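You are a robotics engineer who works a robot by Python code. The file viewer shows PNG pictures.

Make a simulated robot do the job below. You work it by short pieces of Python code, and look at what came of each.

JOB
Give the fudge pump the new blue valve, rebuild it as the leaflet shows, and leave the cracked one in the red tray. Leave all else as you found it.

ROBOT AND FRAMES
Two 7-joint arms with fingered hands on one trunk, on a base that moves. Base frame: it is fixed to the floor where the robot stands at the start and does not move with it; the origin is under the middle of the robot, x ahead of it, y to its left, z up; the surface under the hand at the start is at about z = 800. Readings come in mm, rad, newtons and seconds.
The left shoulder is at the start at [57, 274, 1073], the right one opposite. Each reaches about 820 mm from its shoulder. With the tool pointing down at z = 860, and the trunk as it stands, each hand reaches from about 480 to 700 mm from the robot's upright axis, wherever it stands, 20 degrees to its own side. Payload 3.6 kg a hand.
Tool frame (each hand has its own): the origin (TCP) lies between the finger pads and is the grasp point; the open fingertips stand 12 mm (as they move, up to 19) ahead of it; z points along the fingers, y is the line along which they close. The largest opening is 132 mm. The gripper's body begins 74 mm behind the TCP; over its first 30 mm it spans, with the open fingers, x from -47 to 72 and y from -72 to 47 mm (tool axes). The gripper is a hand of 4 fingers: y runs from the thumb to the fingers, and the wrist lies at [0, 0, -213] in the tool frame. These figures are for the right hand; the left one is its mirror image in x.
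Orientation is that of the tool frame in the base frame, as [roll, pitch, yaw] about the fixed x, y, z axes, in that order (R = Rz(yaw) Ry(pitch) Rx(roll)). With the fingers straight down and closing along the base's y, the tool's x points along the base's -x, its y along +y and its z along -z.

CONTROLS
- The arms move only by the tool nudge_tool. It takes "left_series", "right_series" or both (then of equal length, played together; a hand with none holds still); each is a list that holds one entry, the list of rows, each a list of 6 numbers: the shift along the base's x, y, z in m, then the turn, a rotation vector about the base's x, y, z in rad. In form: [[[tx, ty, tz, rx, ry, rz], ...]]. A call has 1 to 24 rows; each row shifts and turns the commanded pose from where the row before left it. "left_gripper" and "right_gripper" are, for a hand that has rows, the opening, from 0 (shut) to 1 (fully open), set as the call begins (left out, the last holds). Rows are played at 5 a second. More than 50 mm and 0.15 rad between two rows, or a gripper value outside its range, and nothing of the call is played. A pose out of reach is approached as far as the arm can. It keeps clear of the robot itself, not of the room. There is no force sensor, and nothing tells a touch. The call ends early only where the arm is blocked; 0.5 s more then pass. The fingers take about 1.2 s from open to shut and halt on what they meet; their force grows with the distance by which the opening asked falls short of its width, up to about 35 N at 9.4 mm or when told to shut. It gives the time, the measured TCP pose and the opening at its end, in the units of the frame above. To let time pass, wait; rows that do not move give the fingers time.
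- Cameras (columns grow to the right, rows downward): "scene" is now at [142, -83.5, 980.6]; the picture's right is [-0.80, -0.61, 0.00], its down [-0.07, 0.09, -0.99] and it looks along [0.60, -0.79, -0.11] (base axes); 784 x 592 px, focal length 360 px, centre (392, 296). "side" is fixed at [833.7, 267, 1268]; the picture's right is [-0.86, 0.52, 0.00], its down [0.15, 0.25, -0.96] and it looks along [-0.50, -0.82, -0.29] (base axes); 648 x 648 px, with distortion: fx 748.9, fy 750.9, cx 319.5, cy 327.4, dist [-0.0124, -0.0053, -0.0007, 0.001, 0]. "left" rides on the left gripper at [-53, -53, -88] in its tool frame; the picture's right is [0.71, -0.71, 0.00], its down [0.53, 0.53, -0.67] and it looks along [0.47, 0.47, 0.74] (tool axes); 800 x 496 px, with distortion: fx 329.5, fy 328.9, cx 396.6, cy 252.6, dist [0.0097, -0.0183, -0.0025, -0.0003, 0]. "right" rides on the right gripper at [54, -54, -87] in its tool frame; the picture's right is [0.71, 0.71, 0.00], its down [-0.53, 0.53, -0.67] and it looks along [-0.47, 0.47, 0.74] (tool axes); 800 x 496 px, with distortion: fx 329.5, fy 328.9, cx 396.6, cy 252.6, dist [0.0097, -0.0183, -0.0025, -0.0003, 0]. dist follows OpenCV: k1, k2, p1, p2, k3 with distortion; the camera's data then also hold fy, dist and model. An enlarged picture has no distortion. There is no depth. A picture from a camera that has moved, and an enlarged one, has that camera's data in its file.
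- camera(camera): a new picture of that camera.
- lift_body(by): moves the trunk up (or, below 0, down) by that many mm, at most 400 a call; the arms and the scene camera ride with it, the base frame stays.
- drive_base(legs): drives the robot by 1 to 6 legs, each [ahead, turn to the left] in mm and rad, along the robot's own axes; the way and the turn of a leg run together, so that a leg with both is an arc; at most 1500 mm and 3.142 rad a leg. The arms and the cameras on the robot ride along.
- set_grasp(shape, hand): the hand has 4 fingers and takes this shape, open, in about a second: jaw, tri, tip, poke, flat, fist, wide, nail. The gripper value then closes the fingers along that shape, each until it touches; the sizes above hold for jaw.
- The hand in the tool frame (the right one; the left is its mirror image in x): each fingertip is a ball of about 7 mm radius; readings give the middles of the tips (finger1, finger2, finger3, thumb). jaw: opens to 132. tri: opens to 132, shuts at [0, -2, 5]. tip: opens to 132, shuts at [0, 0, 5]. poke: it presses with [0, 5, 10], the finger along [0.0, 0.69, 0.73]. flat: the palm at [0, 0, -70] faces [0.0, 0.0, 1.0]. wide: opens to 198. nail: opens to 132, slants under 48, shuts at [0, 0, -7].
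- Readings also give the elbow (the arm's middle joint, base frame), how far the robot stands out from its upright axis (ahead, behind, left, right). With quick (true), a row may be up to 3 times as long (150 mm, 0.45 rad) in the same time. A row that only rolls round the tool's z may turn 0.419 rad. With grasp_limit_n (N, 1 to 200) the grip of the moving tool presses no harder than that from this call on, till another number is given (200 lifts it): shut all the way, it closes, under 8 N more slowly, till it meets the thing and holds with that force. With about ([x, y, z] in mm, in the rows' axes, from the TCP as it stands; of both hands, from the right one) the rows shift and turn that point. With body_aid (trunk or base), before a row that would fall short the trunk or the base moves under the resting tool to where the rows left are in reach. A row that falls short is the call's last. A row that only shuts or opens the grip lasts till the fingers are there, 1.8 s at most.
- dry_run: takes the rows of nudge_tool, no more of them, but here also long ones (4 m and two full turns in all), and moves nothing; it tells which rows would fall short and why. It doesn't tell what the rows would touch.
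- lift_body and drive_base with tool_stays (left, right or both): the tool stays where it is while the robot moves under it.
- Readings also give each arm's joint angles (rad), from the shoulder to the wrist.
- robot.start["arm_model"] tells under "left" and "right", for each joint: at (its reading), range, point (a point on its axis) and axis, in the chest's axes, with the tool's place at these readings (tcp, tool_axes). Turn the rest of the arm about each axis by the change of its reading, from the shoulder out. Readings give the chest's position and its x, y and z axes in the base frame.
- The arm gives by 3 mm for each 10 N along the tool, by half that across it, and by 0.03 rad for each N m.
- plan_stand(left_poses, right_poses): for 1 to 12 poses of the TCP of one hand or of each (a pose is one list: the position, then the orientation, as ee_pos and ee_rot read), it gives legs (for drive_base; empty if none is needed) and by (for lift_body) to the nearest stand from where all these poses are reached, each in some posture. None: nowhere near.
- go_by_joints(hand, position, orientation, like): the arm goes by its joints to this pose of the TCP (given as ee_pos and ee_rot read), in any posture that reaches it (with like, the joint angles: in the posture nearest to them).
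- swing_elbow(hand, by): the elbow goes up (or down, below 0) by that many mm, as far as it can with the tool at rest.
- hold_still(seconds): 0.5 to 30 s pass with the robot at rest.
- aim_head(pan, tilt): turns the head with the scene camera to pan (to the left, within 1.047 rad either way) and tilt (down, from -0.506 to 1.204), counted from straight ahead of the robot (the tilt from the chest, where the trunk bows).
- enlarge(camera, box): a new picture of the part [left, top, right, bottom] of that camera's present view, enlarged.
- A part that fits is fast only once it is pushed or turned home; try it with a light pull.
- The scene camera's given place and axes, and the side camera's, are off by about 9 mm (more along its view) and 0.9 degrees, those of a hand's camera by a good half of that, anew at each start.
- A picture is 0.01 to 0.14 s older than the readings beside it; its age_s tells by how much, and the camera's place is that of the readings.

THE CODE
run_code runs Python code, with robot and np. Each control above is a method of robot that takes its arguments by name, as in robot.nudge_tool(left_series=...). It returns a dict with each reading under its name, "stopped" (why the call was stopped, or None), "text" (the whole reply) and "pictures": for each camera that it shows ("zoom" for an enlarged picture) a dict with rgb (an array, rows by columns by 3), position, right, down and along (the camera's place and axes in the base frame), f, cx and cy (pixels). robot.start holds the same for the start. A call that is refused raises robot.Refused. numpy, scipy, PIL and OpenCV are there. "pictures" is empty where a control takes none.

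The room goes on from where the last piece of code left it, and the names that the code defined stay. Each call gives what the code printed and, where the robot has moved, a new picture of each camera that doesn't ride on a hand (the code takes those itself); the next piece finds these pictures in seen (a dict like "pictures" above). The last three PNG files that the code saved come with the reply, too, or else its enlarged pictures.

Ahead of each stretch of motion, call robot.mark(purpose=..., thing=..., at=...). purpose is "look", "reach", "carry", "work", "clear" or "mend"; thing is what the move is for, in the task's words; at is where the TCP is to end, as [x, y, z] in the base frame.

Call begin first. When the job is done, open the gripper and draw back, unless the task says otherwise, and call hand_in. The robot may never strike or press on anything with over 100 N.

Request:
begin()

```text
The code runs in /workdir/runs/start0.
time: 0.0
left_ee_pos: [413.8, -69.0, 1047.2]
left_ee_rot: [-3.14, 0.0, 3.141]
left_opening: 131.5
left_shape: jaw
left_fingertips: [[-73.8, -0.5, 5.3], [0.6, 72.7, 4.6], [73.4, -0.2, 5.0], [0.5, -72.4, 5.2]]
left_joint angles: [1.983, 0.26, -1.037, 1.194, -1.354, 1.868, -0.147]
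left_elbow: [346.5, 196.2, 1172.2]
right_ee_pos: [305.7, -373.9, 1013.0]
right_ee_rot: [-3.14, -0.001, -3.141]
right_opening: 131.9
right_shape: jaw
right_fingertips: [[72.2, 0.2, 4.6], [0.5, 72.6, 5.2], [-72.1, -0.3, 4.2], [0.1, -73.2, 5.0]]
right_joint angles: [0.969, 1.709, -0.302, 2.218, -1.063, 1.871, 2.505]
right_elbow: [124.6, -575.3, 1130.7]
trunk travel left (down, up): [-325.0, 351.0]
robot x, y, heading: [0.3, -2.8, -0.003]
stands out: [494.0, 250.0, 348.0, 645.0]
chest position: [16.4, 0.5, 1047.7]
chest axes: [[0.9969, 0.0, -0.0787], [0.0, 1.0, 0.0001], [0.0787, -0.0001, 0.9969]]
head pan, tilt: [-0.92, 0.112]
at 0 s; pictures: scene, side
```

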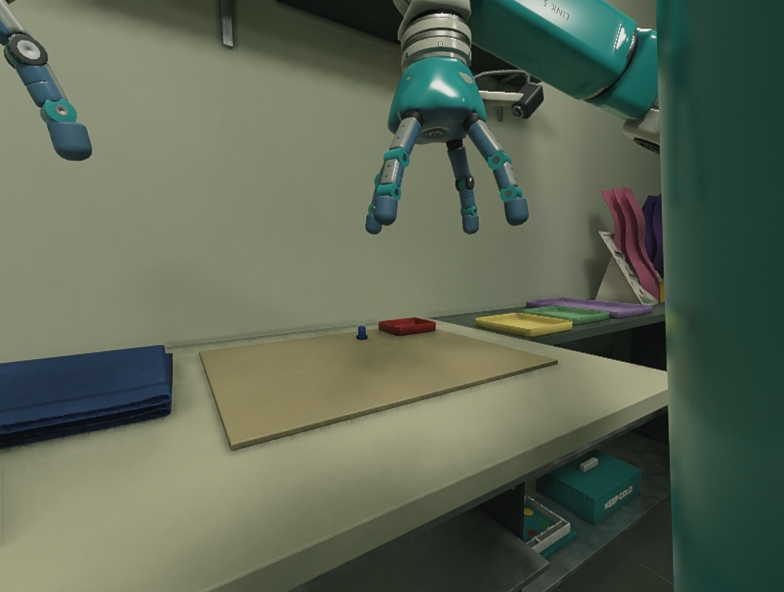

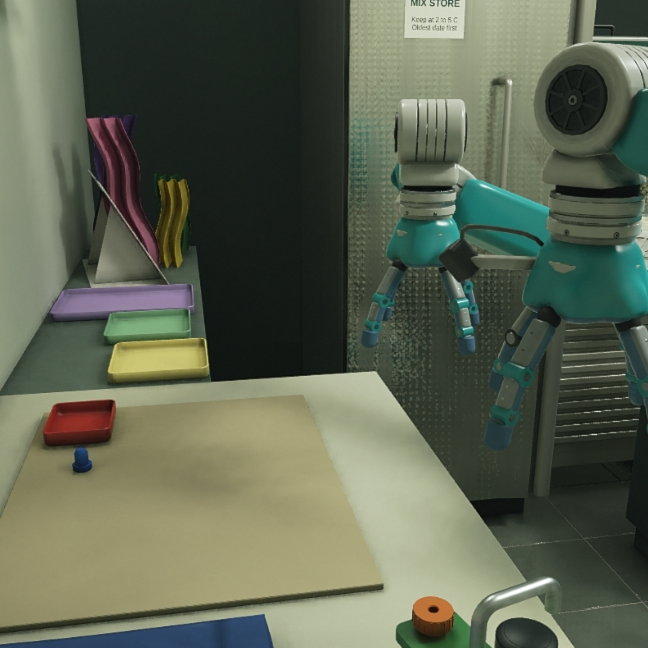

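```python
import json
from PIL import Image
print(robot.start.keys())
print(robot.start["arm_model"])
def save(p,name):
    Image.fromarray(np.asarray(p['rgb']).astype('uint8')).save(name)
robot.mark(purpose="look",thing="fudge pump",at=[413.8,-69,1047.2])
r=robot.aim_head(pan=0.1,tilt=0.3)
print(r['text'])
print({k:(v if k!='rgb' else v.shape) for k,v in robot.start['pictures']['side'].items()})
```

```text
dict_keys(['stopped', 'text', 'time', 'left_ee_pos', 'left_ee_rot', 'left_opening', 'left_shape', 'left_fingertips', 'left_joint angles', 'left_elbow', 'right_ee_pos', 'right_ee_rot', 'right_opening', 'right_shape', 'right_fingertips', 'right_joint angles', 'right_elbow', 'trunk travel left (down, up)', 'robot x, y, heading', 'stands out', 'chest position', 'chest axes', 'head pan, tilt', 'pictures', 'arm_model'])
{'left': {'at': [1.98304, 0.25918, -1.03638, 1.19433, -1.3549, 1.86715, -0.14696], 'range': [[-1.15192, 2.96706], [-0.40143, 2.56563], [-2.56563, 2.56563], [0.03491, 2.51327], [-2.86234, 2.86234], [-2.00713, 2.00713], [-3.00197, 3.00197]], 'point': [[19.0, 214.6, 1.4], [37.4, 274.4, 28.3], [123.1, 259.6, 63.1], [316.1, 197.4, 149.3], [354.2, 116.2, 185.3], [377.0, -69.1, 244.5], [381.3, -69.1, 189.7]], 'axis': [[0.0002, -0.9554, -0.2955], [-0.4014, -0.2707, 0.875], [-0.9152, 0.1572, -0.3711], [0.3265, -0.2508, -0.9113], [-0.1167, 0.9461, -0.3021], [0.9861, 0.1465, 0.0779], [-0.0787, 0.0, 0.9969]], 'slides': [False, False, False, False, False, False, False], 'tcp': [393.8, -69.1, 32.3], 'tool_axes': [[-0.9969, -0.0001, -0.0787], [-0.0001, 1.0, 0.0], [0.0787, 0.0, -0.9969]]}, 'right': {'at': [0.96883, 1.70798, -0.30229, 2.21849, -1.06256, 1.87012, 2.50472], 'range': [[-1.15192, 2.96706], [-0.40143, 2.56563], [-2.56563, 2.56563], [0.03491, 2.51327], [-2.86234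, 2.86234], [-2.00713, 2.00713], [-3.00197, 3.00197]], 'point': [[19.0, -214.5, 1.5], [35.6, -280.0, 9.8], [48.1, -370.7, 28.9], [100.0, -575.9, 90.4], [167.0, -523.6, 136.5], [273.4, -373.2, 202.8], [277.7, -373.2, 148.0]], 'axis': [[-0.0002, -0.9553, 0.2956], [-0.5657, -0.2436, -0.7878], [0.1334, -0.9698, 0.2041], [-0.6084, 0.0824, 0.7893], [0.5434, 0.7681, 0.3387], [-0.8014, 0.5948, -0.0633], [0.0787, -0.0001, -0.9969]], 'slides': [False, False, False, False, False, False, False], 'tcp': [290.1, -373.2, -9.4], 'tool_axes': [[-0.9969, 0.0002, -0.0787], [0.0002, 1.0, 0.0], [0.0787, -0.0001, -0.9969]]}}
time: 1.7
left_ee_pos: [413.6, -69.0, 1046.7]
left_ee_rot: [-3.14, -0.002, 3.141]
left_opening: 131.5
left_shape: jaw
left_fingertips: [[-73.8, -0.5, 5.3], [0.6, 72.7, 4.6], [73.4, -0.2, 5.0], [0.5, -72.4, 5.2]]
left_joint angles: [1.983, 0.258, -1.037, 1.196, -1.354, 1.866, -0.147]
left_elbow: [343.9, 198.0, 1172.0]
right_ee_pos: [305.8, -373.8, 1012.5]
right_ee_rot: [-3.14, -0.003, -3.141]
right_opening: 131.9
right_shape: jaw
right_fingertips: [[72.2, 0.2, 4.6], [0.5, 72.6, 5.2], [-72.1, -0.3, 4.2], [0.1, -73.2, 5.0]]
right_joint angles: [0.969, 1.707, -0.304, 2.218, -1.063, 1.869, 2.505]
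right_elbow: [124.6, -575.3, 1130.7]
trunk travel left (down, up): [-325.0, 351.0]
robot x, y, heading: [0.3, -2.8, -0.003]
stands out: [494.0, 250.0, 348.0, 645.0]
chest position: [16.4, 0.5, 1047.7]
chest axes: [[0.9969, 0.0, -0.0787], [0.0, 1.0, 0.0001], [0.0787, -0.0001, 0.9969]]
head pan, tilt: [0.099, 0.298]
{'position': array([ 833.7,  267. , 1268. ]), 'right': array([-0.8557,  0.5175,  0.    ]), 'down': array([ 0.1493,  0.247 , -0.9574]), 'along': array([-0.4954, -0.8193, -0.2886]), 'f': 748.9, 'cx': 319.5, 'cy': 327.4, 'fy': 750.9, 'dist': array([-0.0124, -0.0053, -0.0007,  0.001 ,  0.    ]), 'model': 'radial', 'age_s': 0.018, 'rgb': (648, 648, 3)}
at 2 s; pictures: scene, side
```

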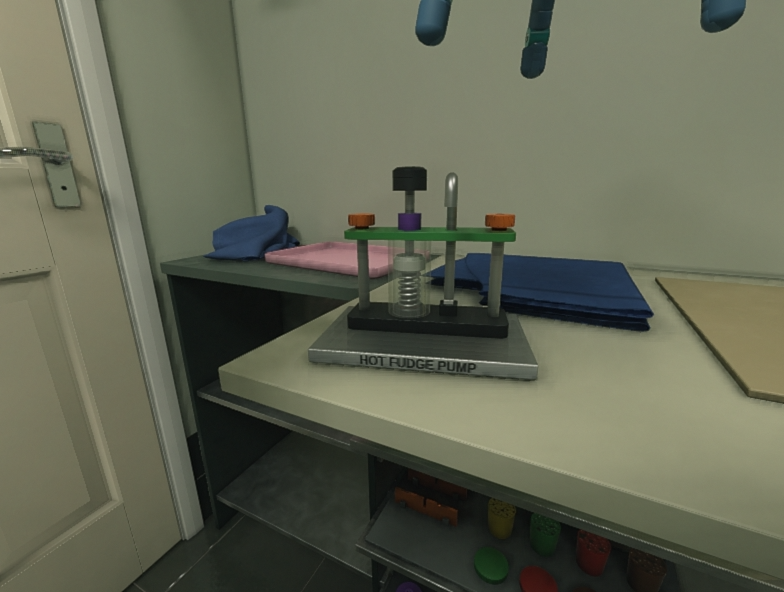

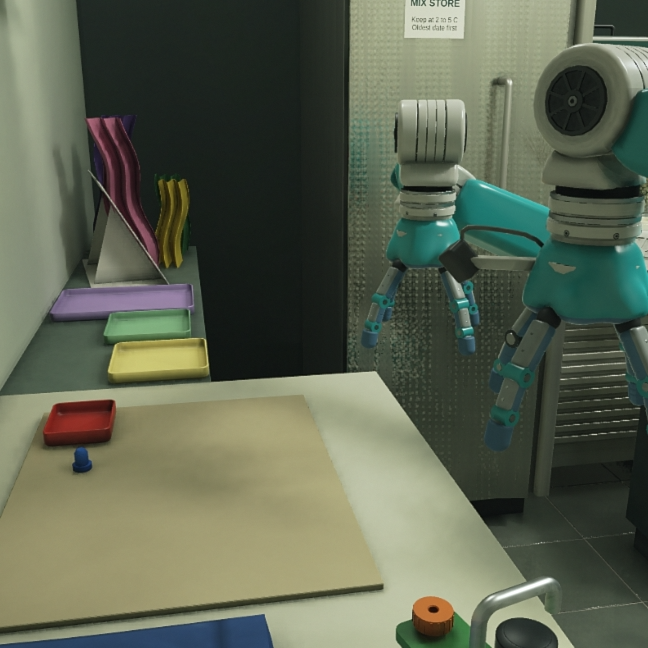

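```python
S0=seen['scene']
print({k:(v if k!='rgb' else v.shape) for k,v in S0.items()})
z=robot.enlarge(camera='scene',box=[300,150,560,390]); Z0=z['pictures']['zoom']; save(Z0,'z0.png')
print({k:(v if k!='rgb' else v.shape) for k,v in Z0.items()})
L0=robot.camera(camera='left')['pictures']['left']; save(L0,'l.png')
R0=robot.camera(camera='right')['pictures']['right']; save(R0,'r.png')
print({k:(v if k!='rgb' else v.shape) for k,v in L0.items()})
```

```text
{'position': array([183.4,  10.4, 960.9]), 'right': array([ 9.95e-02, -9.95e-01, -1.00e-04]), 'down': array([-0.2934, -0.0292, -0.9555]), 'along': array([ 0.9508,  0.0952, -0.2949]), 'f': 359.5, 'cx': 392.0, 'cy': 296.0, 'age_s': 0.05, 'rgb': (592, 784, 3)}
{'position': array([183.4,  10.4, 960.9]), 'right': array([ 9.95e-02, -9.95e-01, -1.00e-04]), 'down': array([-0.2934, -0.0292, -0.9555]), 'along': array([ 0.9508,  0.0952, -0.2949]), 'f': 886.9, 'cx': 298.3, 'cy': 360.1, 'age_s': 0.05, 'rgb': (592, 784, 3)}
{'position': array([ 466.8, -123.2, 1134.8]), 'right': array([-0.7072, -0.707 ,  0.0014]), 'down': array([-0.5256,  0.527 ,  0.6678]), 'along': array([-0.4728,  0.4716, -0.7443]), 'f': 329.5, 'cx': 396.6, 'cy': 252.6, 'fy': 328.9, 'dist': array([ 0.0097, -0.0183, -0.0025, -0.0003,  0.    ]), 'model': 'radial', 'age_s': 0.03, 'rgb': (496, 800, 3)}
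at 2 s; pictures: z0.png, l.png, r.png
```

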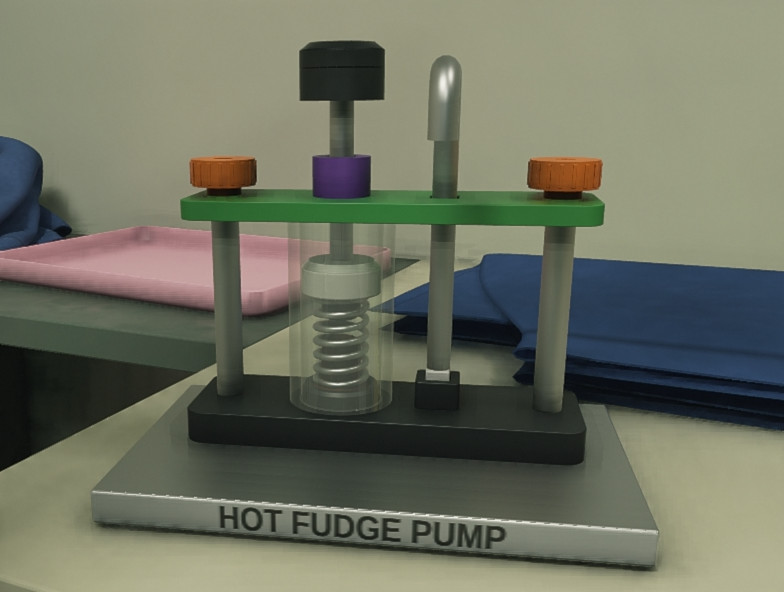

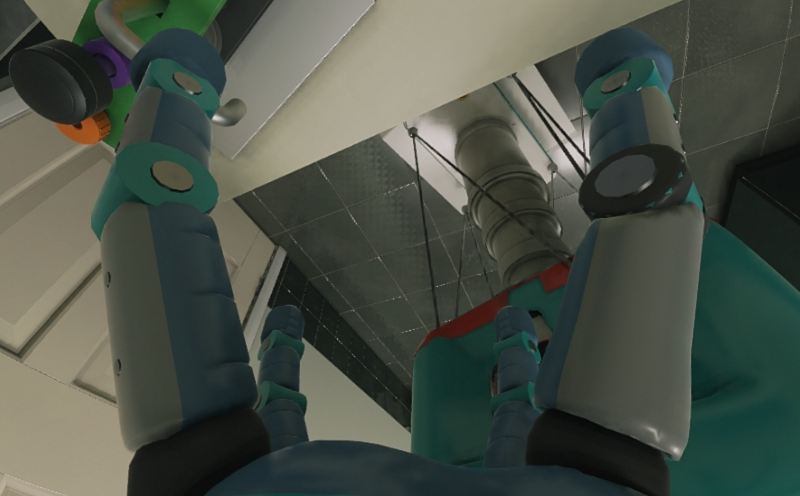

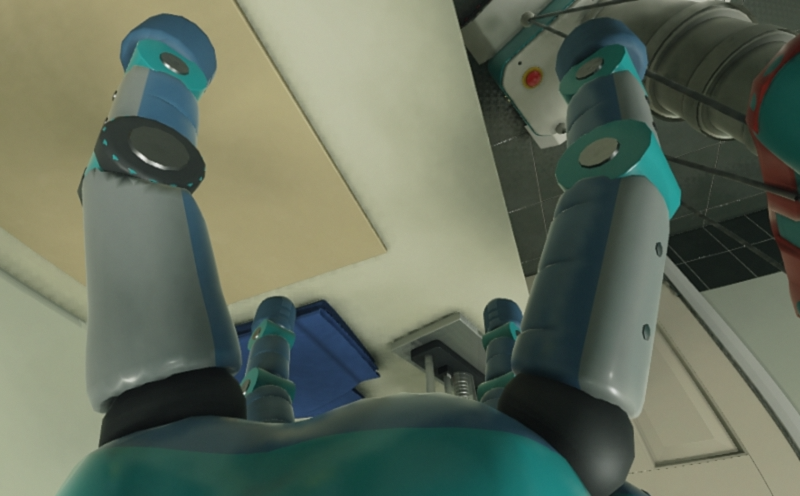

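```python
robot.mark(purpose="look",thing="leaflet",at=[413.8,-69,1047.2])
r=robot.aim_head(pan=-0.35,tilt=-0.2)
print(r['pictures'].keys())
```

```text
dict_keys([])
at 3 s; pictures: scene, side
```

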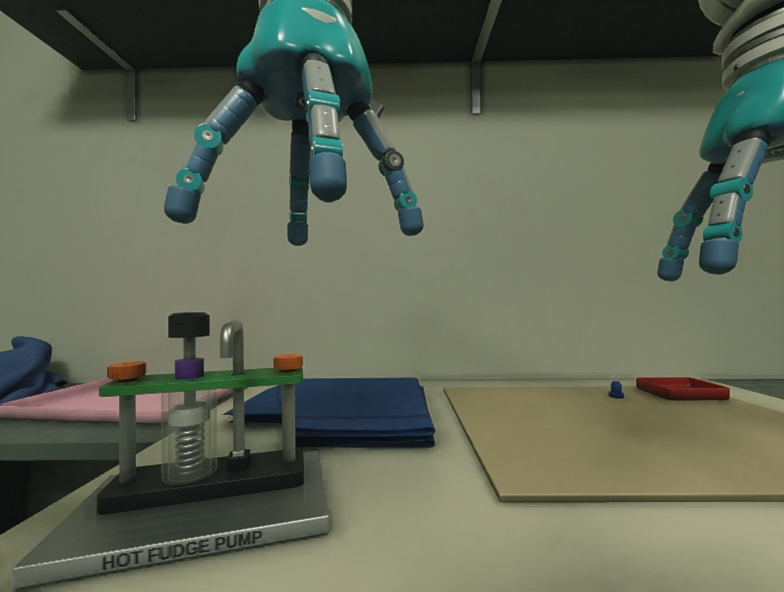

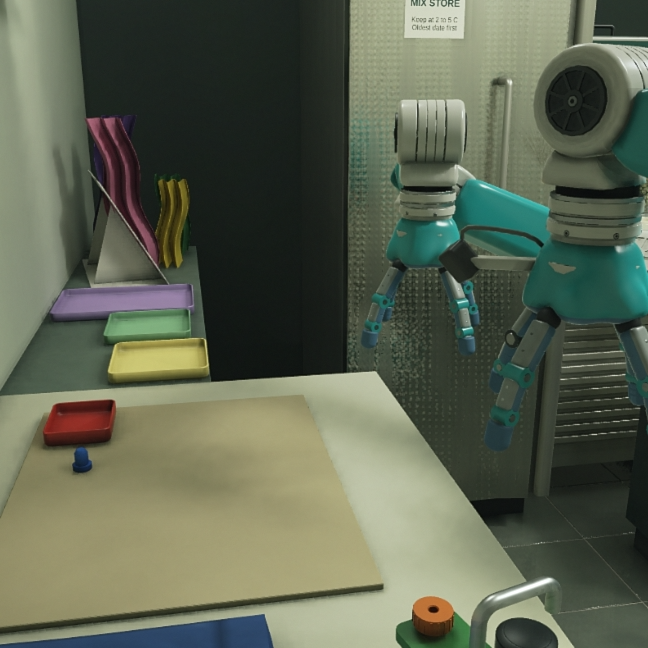

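```python
S1=seen['scene']
z=robot.enlarge(camera='side',box=[50,100,250,300]); save(z['pictures']['zoom'],'z0.png')
r=robot.aim_head(pan=-1.047,tilt=0.1)
S2=robot.camera(camera='scene')['pictures']['scene']
print({k:(v if k!='rgb' else v.shape) for k,v in S2.items()})
z=robot.enlarge(camera='scene',box=[500,170,660,330]); save(z['pictures']['zoom'],'z1.png')
```

```text
{'position': array([143.3, -82.2, 982.1]), 'right': array([-7.841e-01, -6.206e-01,  6.000e-04]), 'down': array([-0.0615,  0.0767, -0.9952]), 'along': array([ 0.6176, -0.7803, -0.0983]), 'f': 359.5, 'cx': 392.0, 'cy': 296.0, 'age_s': 0.044, 'rgb': (592, 784, 3)}
at 4 s; pictures: scene, side, z0.png, z1.png
```

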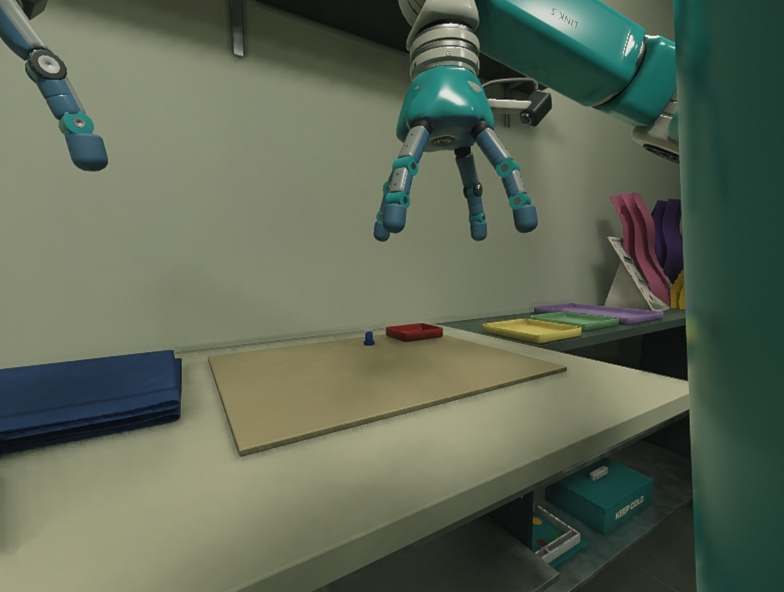

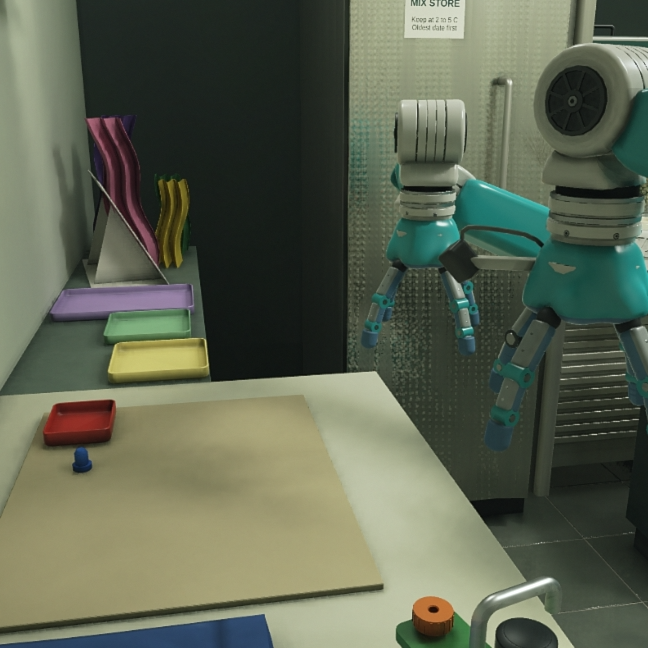

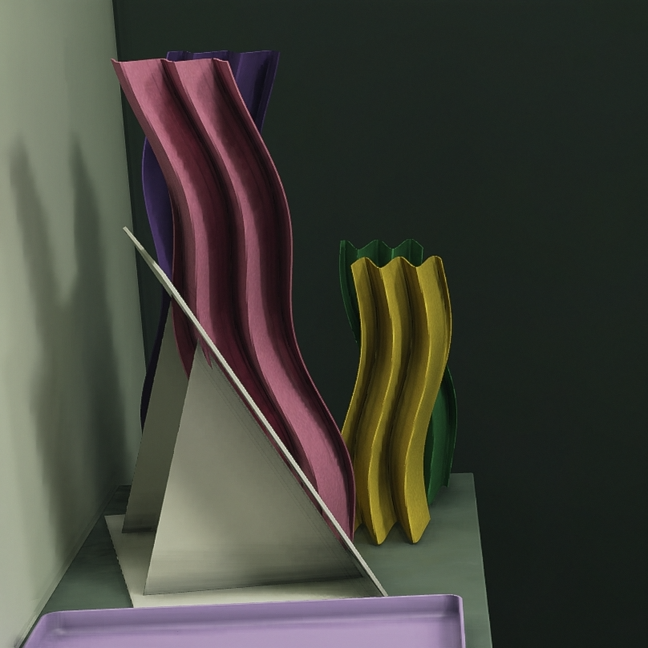

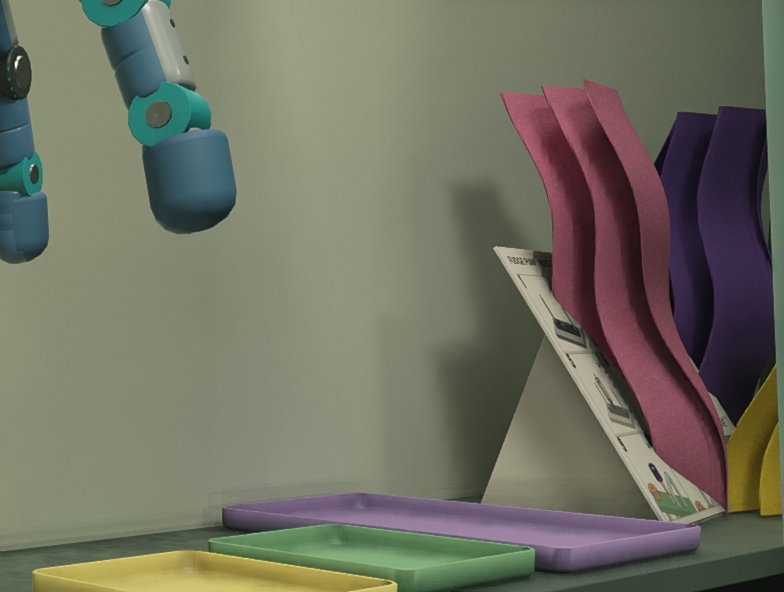

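```python
import cv2
def ray(p,u,v):
    fy=p.get('fy',p['f'])
    if 'dist' in p and p['dist'] is not None:
        K=np.array([[p['f'],0,p['cx']],[0,fy,p['cy']],[0,0,1.]])
        x,y=cv2.undistortPoints(np.array([[[u,v]]],float),K,np.array(p['dist'],float))[0,0]
    else:
        x=(u-p['cx'])/p['f']; y=(v-p['cy'])/fy
    d=np.array(p['along'])+x*np.array(p['right'])+y*np.array(p['down'])
    return np.array(p['position'],float),d/np.linalg.norm(d)
def onz(p,u,v,z):
    o,d=ray(p,u,v); return o+d*(z-o[2])/d[2]
def tri(*obs):
    A=np.zeros((3,3));b=np.zeros(3);rs=[]
    for p,u,v in obs:
        o,d=ray(p,u,v);M=np.eye(3)-np.outer(d,d);A+=M;b+=M@o;rs.append((o,M))
    X=np.linalg.solve(A,b)
    return X.round(1),[round(float(np.linalg.norm(M@(X-o))),1) for o,M in rs]
def proj(p,X):
    q=np.array(X,float)-p['position']
    x,y,z=q@p['right'],q@p['down'],q@p['along']
    x/=z;y/=z
    if 'dist' in p:
        k1,k2,p1,p2,k3=p['dist'];r2=x*x+y*y;f=1+k1*r2+k2*r2*r2+k3*r2**3
        x,y=x*f+2*p1*x*y+p2*(r2+2*x*x),y*f+p1*(r2+2*y*y)+2*p2*x*y
    return np.array([p['cx']+p['f']*x,p['cy']+p.get('fy',p['f'])*y])
SD=seen['side']
np.set_printoptions(precision=2,suppress=True)
print('leaflet top near',tri((S2,608,237),(SD,88,170)))
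print('leaflet bot near',tri((S2,653,311),(SD,169,284)))
print('valve top',tri((S2,369,331),(SD,81,448)))
print('mat front right',tri((S2,566,368),(SD,304,395)))
print('mat front left',tri((S2,240,453),(SD,383,585)))
print('nut',tri((S0,500,214),(SD,433,607)))
print('table corner',onz(SD,377,372,800), onz(SD,560,630,800), onz(SD,0,395,800))
print('edge',onz(S0,219,368,800),onz(S0,784,545,800),onz(S2,260,592,800),onz(S2,688,381,800))
print('fridge base',onz(SD,523,512,0),onz(SD,548,495,0),onz(SD,640,530,0))
print('yellow tray',tri((S2,545,335),(SD,207,368)))
```

```text
leaflet top near (array([  349.9, -1665. ,  1087.4]), [17.6, 17.6])
leaflet bot near (array([  196.9, -1533.3,   818.7]), [1.5, 1.5])
valve top (array([ 644.1, -639.5,  838.2]), [4.5, 4.5])
mat front right (array([ 274.4, -706.4,  812. ]), [4.1, 4.1])
mat front left (array([ 449.5, -244.6,  807. ]), [2.5, 2.5])
nut (array([544.6, -60.1, 937. ]), [3.7, 3.7])
table corner [  85.62 -769.18  800.  ] [ 341.78 -115.64  800.  ] [  689.82 -1003.47   800.  ]
edge [462.75 198.42 800.  ] [ 327.36 -159.44  800.  ] [ 312.89 -179.26  800.  ] [ 120.04 -778.18  800.  ]
fridge base [ -838.01 -1226.5      0.  ] [ -990.86 -1261.44     0.  ] [-1068.89  -960.52     0.  ]
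yellow tray (array([ 361.3, -896.8,  819.9]), [0.2, 0.2])
at 4 s; pictures: none, as the robot has not moved
```

```python
z=robot.enlarge(camera='scene',box=[595,225,690,320]); save(z['pictures']['zoom'],'z1.png')
z=robot.enlarge(camera='side',box=[75,170,195,290]); save(z['pictures']['zoom'],'z0.png')
z=robot.enlarge(camera='side',box=[324,200,648,600]); save(z['pictures']['zoom'],'z2.png')
```

```text
at 4 s; pictures: z1.png, z0.png, z2.png
```

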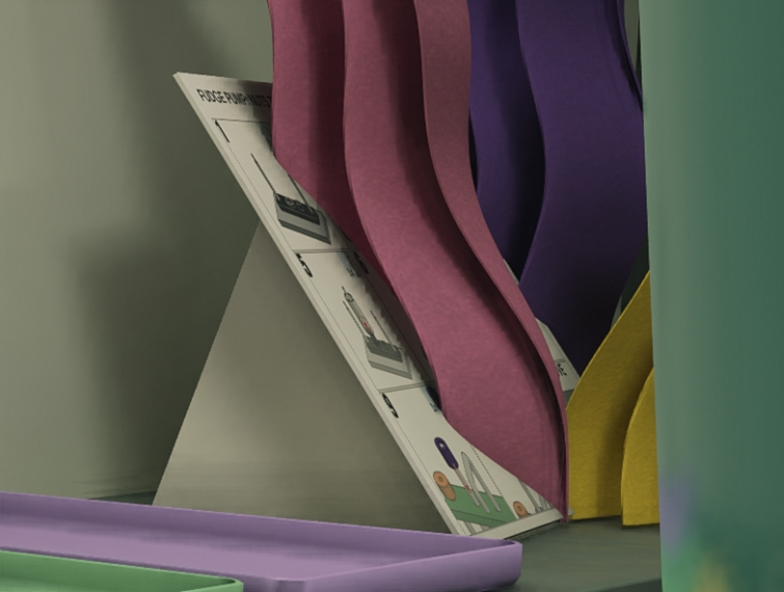

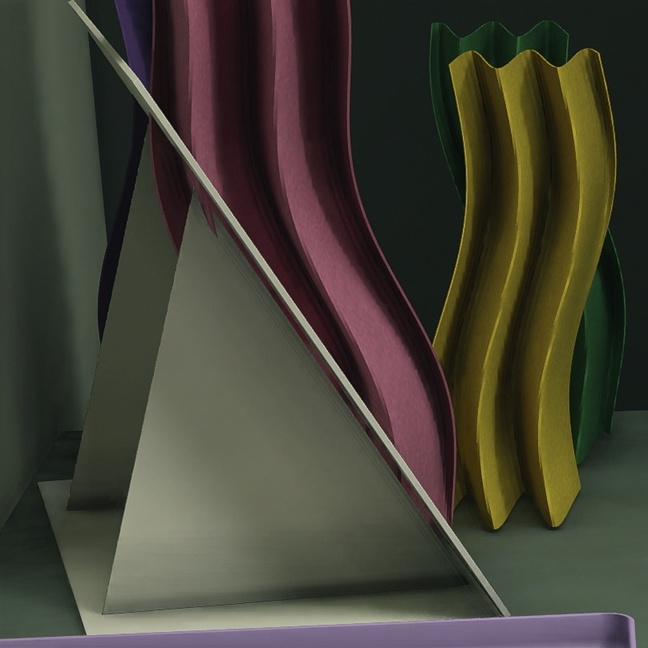

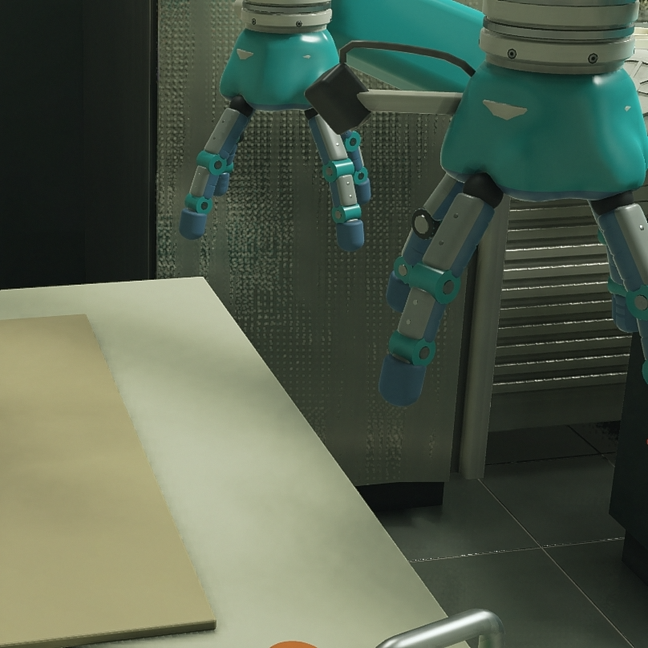

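```python
U=np.array([0.35,0.937,0]);N=np.array([0.937,-0.35,0])
def nu(X): X=np.array(X);return np.array([X@N,X@U,X[2]]).round(0)
def xy(n,u,z=0): return N*n+U*u+np.array([0,0,z])
print('knob top',tri((S0,409,168),(S1,189,314),(SD,526,632)))
print('side counter',nu(onz(SD,211,381,800)),nu(onz(SD,197,246,800)))
robot.mark(purpose="look",thing="leaflet",at=[240,-345,1047])
r=robot.drive_base(legs=[[0,-0.85]])
print(r['text'])
```

```text
knob top (array([549.1,  26.6, 977.6]), [4.1, 1.8, 4.6])
side counter [ 647. -700.  800.] [  631. -1996.   800.]
time: 7.6
left_ee_pos: [245.3, -332.3, 1047.6]
left_ee_rot: [3.141, 0.0, 2.284]
left_opening: 131.5
left_shape: jaw
left_fingertips: [[-73.8, -0.5, 5.3], [0.6, 72.7, 4.6], [73.4, -0.2, 5.0], [0.5, -72.4, 5.2]]
left_joint angles: [1.984, 0.255, -1.037, 1.189, -1.354, 1.866, -0.148]
left_elbow: [403.7, -104.1, 1171.1]
right_ee_pos: [-54.6, -451.2, 1013.0]
right_ee_rot: [-3.141, -0.001, 2.286]
right_opening: 131.9
right_shape: jaw
right_fingertips: [[72.2, 0.2, 4.6], [0.5, 72.6, 5.2], [-72.1, -0.3, 4.2], [0.1, -73.2, 5.0]]
right_joint angles: [0.962, 1.714, -0.302, 2.217, -1.063, 1.866, 2.498]
right_elbow: [-328.1, -443.7, 1131.9]
trunk travel left (down, up): [-325.0, 351.0]
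robot x, y, heading: [24.1, 27.5, -0.851]
stands out: [494.0, 258.0, 348.0, 645.0]
chest position: [37.5, 12.1, 1047.3]
chest axes: [[0.6538, -0.7525, -0.079], [0.7549, 0.6558, 0.0001], [0.0517, -0.0597, 0.9969]]
head pan, tilt: [-0.901, 0.098]
at 8 s; pictures: scene, side
```

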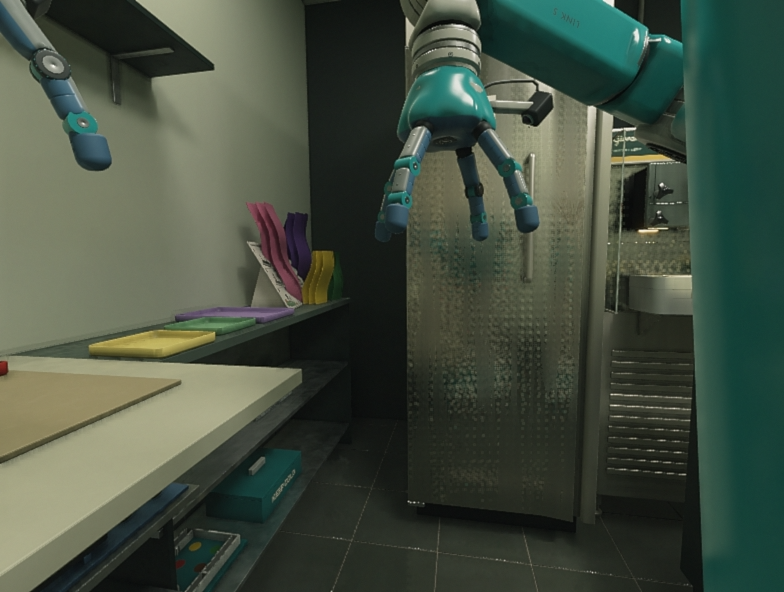

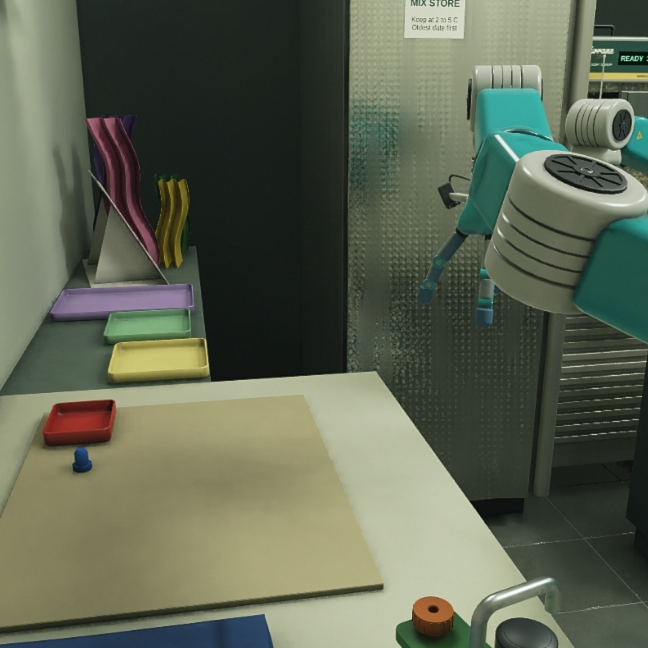

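```python
S3=seen['scene']
print('fridge',nu(onz(S3,419,516,0)),nu(onz(S3,576,532,0)))
print('fridge tri',nu(tri((S3,576,532),(SD,523,512))[0]))
print('cab',nu(onz(S3,683,560,0)),nu(onz(S3,700,590,0)), nu(onz(SD,637,548,0)))
print('tbl corner',nu(onz(S3,301,370,800)))
print('sidecounter end',nu(onz(S3,349,298,800)))
print('handle',nu(tri((S3,531,155),(SD,506,80))[0]))
print('leaflet',nu(tri((S3,247,241),(SD,88,170))[0]),nu(tri((S3,287,306),(SD,169,284))[0]))
save(robot.camera(camera='right')['pictures']['right'],'r.png')
save(robot.camera(camera='left')['pictures']['left'],'l.png')
z=robot.enlarge(camera='side',box=[448,200,648,648]); save(z['pictures']['zoom'],'z2.png')
```

```text
fridge [  220. -1404.     0.] [ -350. -1420.     0.]
fridge tri [ -343. -1410.    15.]
cab [ -657. -1349.     0.] [ -640. -1236.     0.] [ -599. -1187.     0.]
tbl corner [ 352. -658.  800.]
sidecounter end [  605. -1785.   800.]
handle [ -131. -1312.  1313.]
leaflet [  911. -1435.  1081.] [  722. -1368.   815.]
at 8 s; pictures: r.png, l.png, z2.png
```

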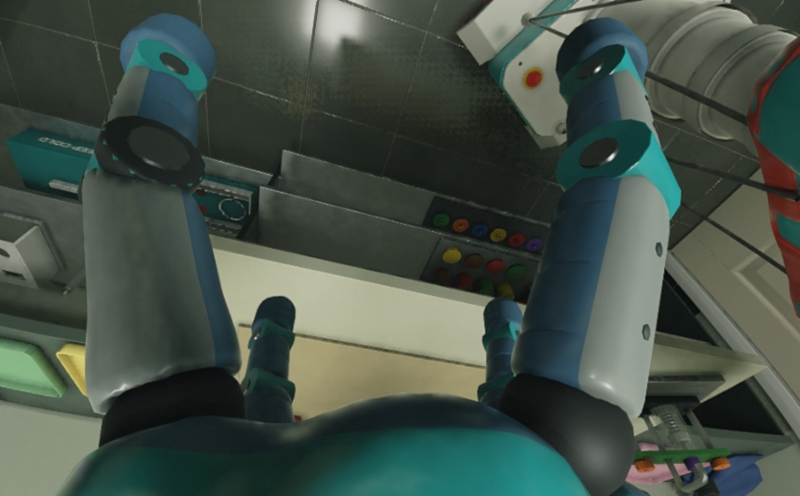

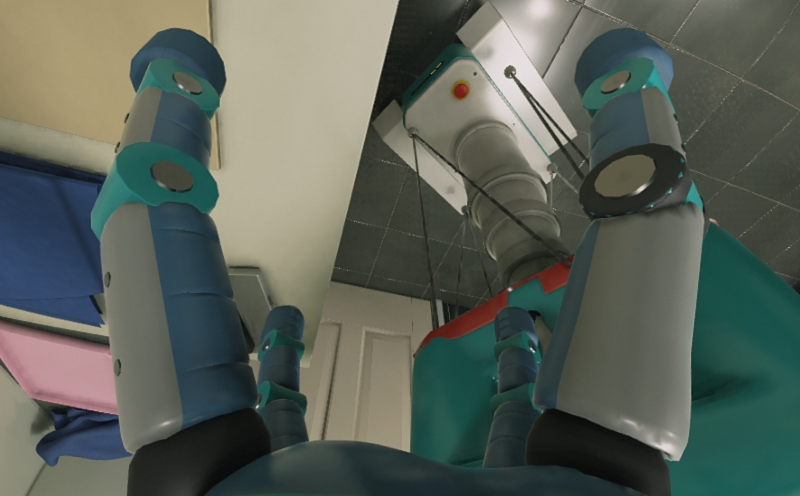

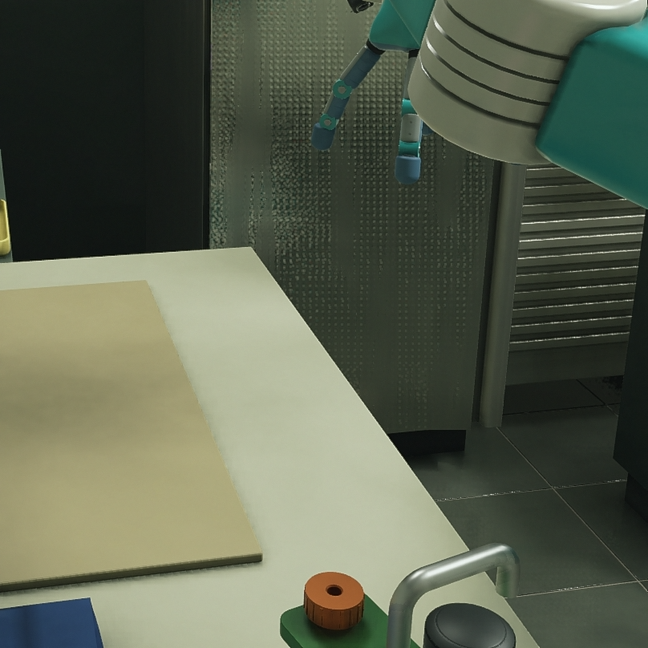

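```python
robot.mark(purpose="look",thing="leaflet",at=[-390,-1170,1047])
r=robot.drive_base(legs=[[0,-1.0],[860,0]])
print(r['text'])
r=robot.aim_head(pan=0.85,tilt=0.05)
b=r['robot x, y, heading'];print(nu([b[0],b[1],0]))
```

```text
time: 20.4
left_ee_pos: [-372.2, -1183.5, 1047.7]
left_ee_rot: [-3.14, 0.0, 1.297]
left_opening: 131.5
left_shape: jaw
left_fingertips: [[-73.8, -0.5, 5.3], [0.6, 72.7, 4.6], [73.4, -0.2, 5.0], [0.5, -72.4, 5.2]]
left_joint angles: [1.983, 0.257, -1.038, 1.192, -1.356, 1.864, -0.147]
left_elbow: [-96.2, -1190.9, 1172.7]
right_ee_pos: [-636.9, -999.5, 1013.3]
right_ee_rot: [-3.141, -0.001, 1.296]
right_opening: 131.9
right_shape: jaw
right_fingertips: [[72.2, 0.2, 4.6], [0.5, 72.6, 5.2], [-72.1, -0.3, 4.2], [0.1, -73.2, 5.0]]
right_joint angles: [0.96, 1.712, -0.302, 2.217, -1.065, 1.866, 2.498]
right_elbow: [-781.8, -766.5, 1130.7]
trunk travel left (down, up): [-325.0, 351.0]
robot x, y, heading: [-191.3, -803.7, -1.843]
stands out: [494.0, 261.0, 348.0, 646.0]
chest position: [-198.4, -821.6, 1047.6]
chest axes: [[-0.2695, -0.9598, -0.0786], [0.9628, -0.2704, 0.0001], [-0.0213, -0.0757, 0.9969]]
head pan, tilt: [-0.901, 0.098]
stopped in leg 2: the robot was blocked (the scanner: something stands in an arm's way); the commanded pose is now the measured one
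[ 102. -820.    0.]
at 23 s; pictures: scene, side
```

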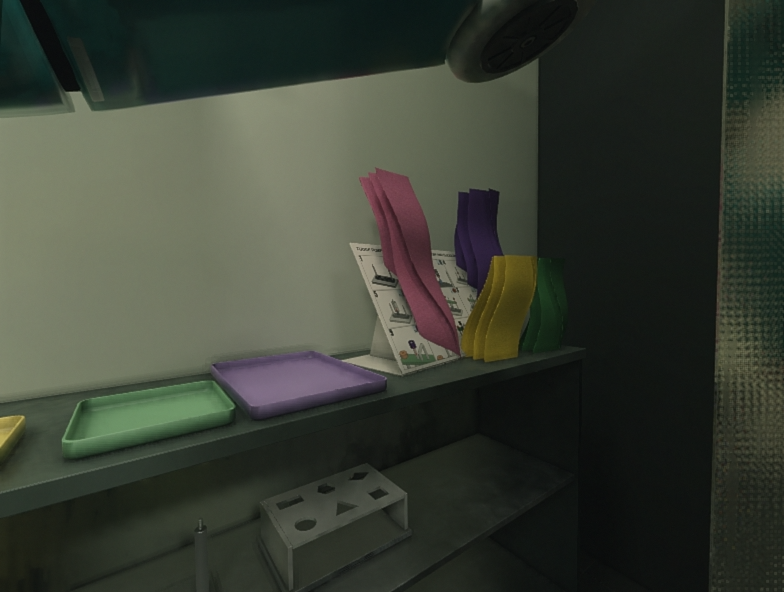

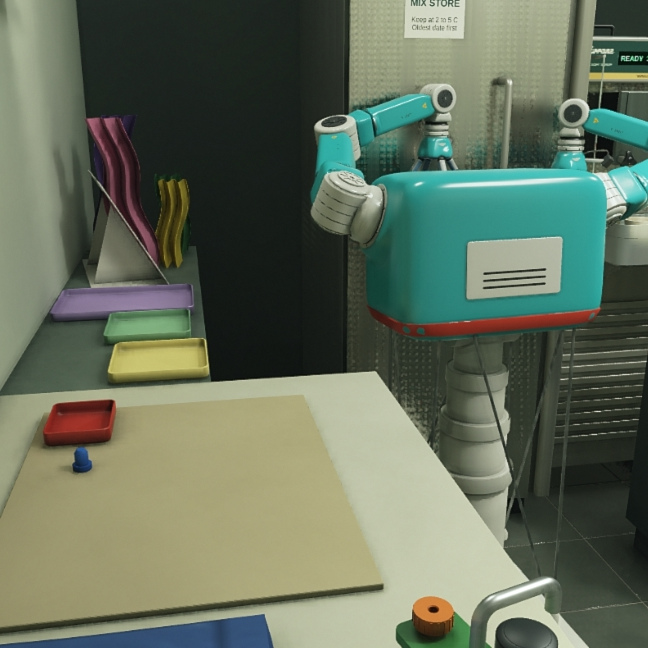

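```python
S4=seen['scene']
z=robot.enlarge(camera='scene',box=[340,235,500,380]); Z4=z['pictures']['zoom']; save(Z4,'z0.png')
z=robot.enlarge(camera='scene',box=[345,238,435,306]); save(z['pictures']['zoom'],'z1.png')
z=robot.enlarge(camera='scene',box=[370,305,465,378]); save(z['pictures']['zoom'],'z2.png')
print(nu(S4['position']))
print('leaflet',nu(tri((S4,350,243),(SD,88,170),(S3,247,241))[0]),nu(tri((S4,402,373),(SD,169,284),(S3,287,306))[0]))
print('fridge edge',nu(tri((S4,718,300),(SD,348,215))[0]), nu(tri((S4,718,300),(S3,407,260))[0]))
print('counter end',nu(tri((S4,585,347),(SD,197,246))[0]))
print('pink top',nu(tri((S4,360,177),(SD,86,118))[0]),'purple top',nu(tri((S4,499,191),(SD,136,115))[0]),'yellow',nu(tri((S4,537,257),(SD,187,180))[0]),'green',nu(tri((S4,562,259),(SD,182,175))[0]))
```

```text
[ 191. -961.  987.]
leaflet [  897. -1380.  1077.] [  723. -1377.   811.]
fridge edge [  262. -1333.   979.] [  244. -1215.   979.]
counter end [  633. -1909.   812.]
pink top [  897. -1397.  1223.] purple top [  796. -1766.  1224.] yellow [  659. -1726.  1040.] green [  672. -1861.  1042.]
at 23 s; pictures: z0.png, z1.png, z2.png
```

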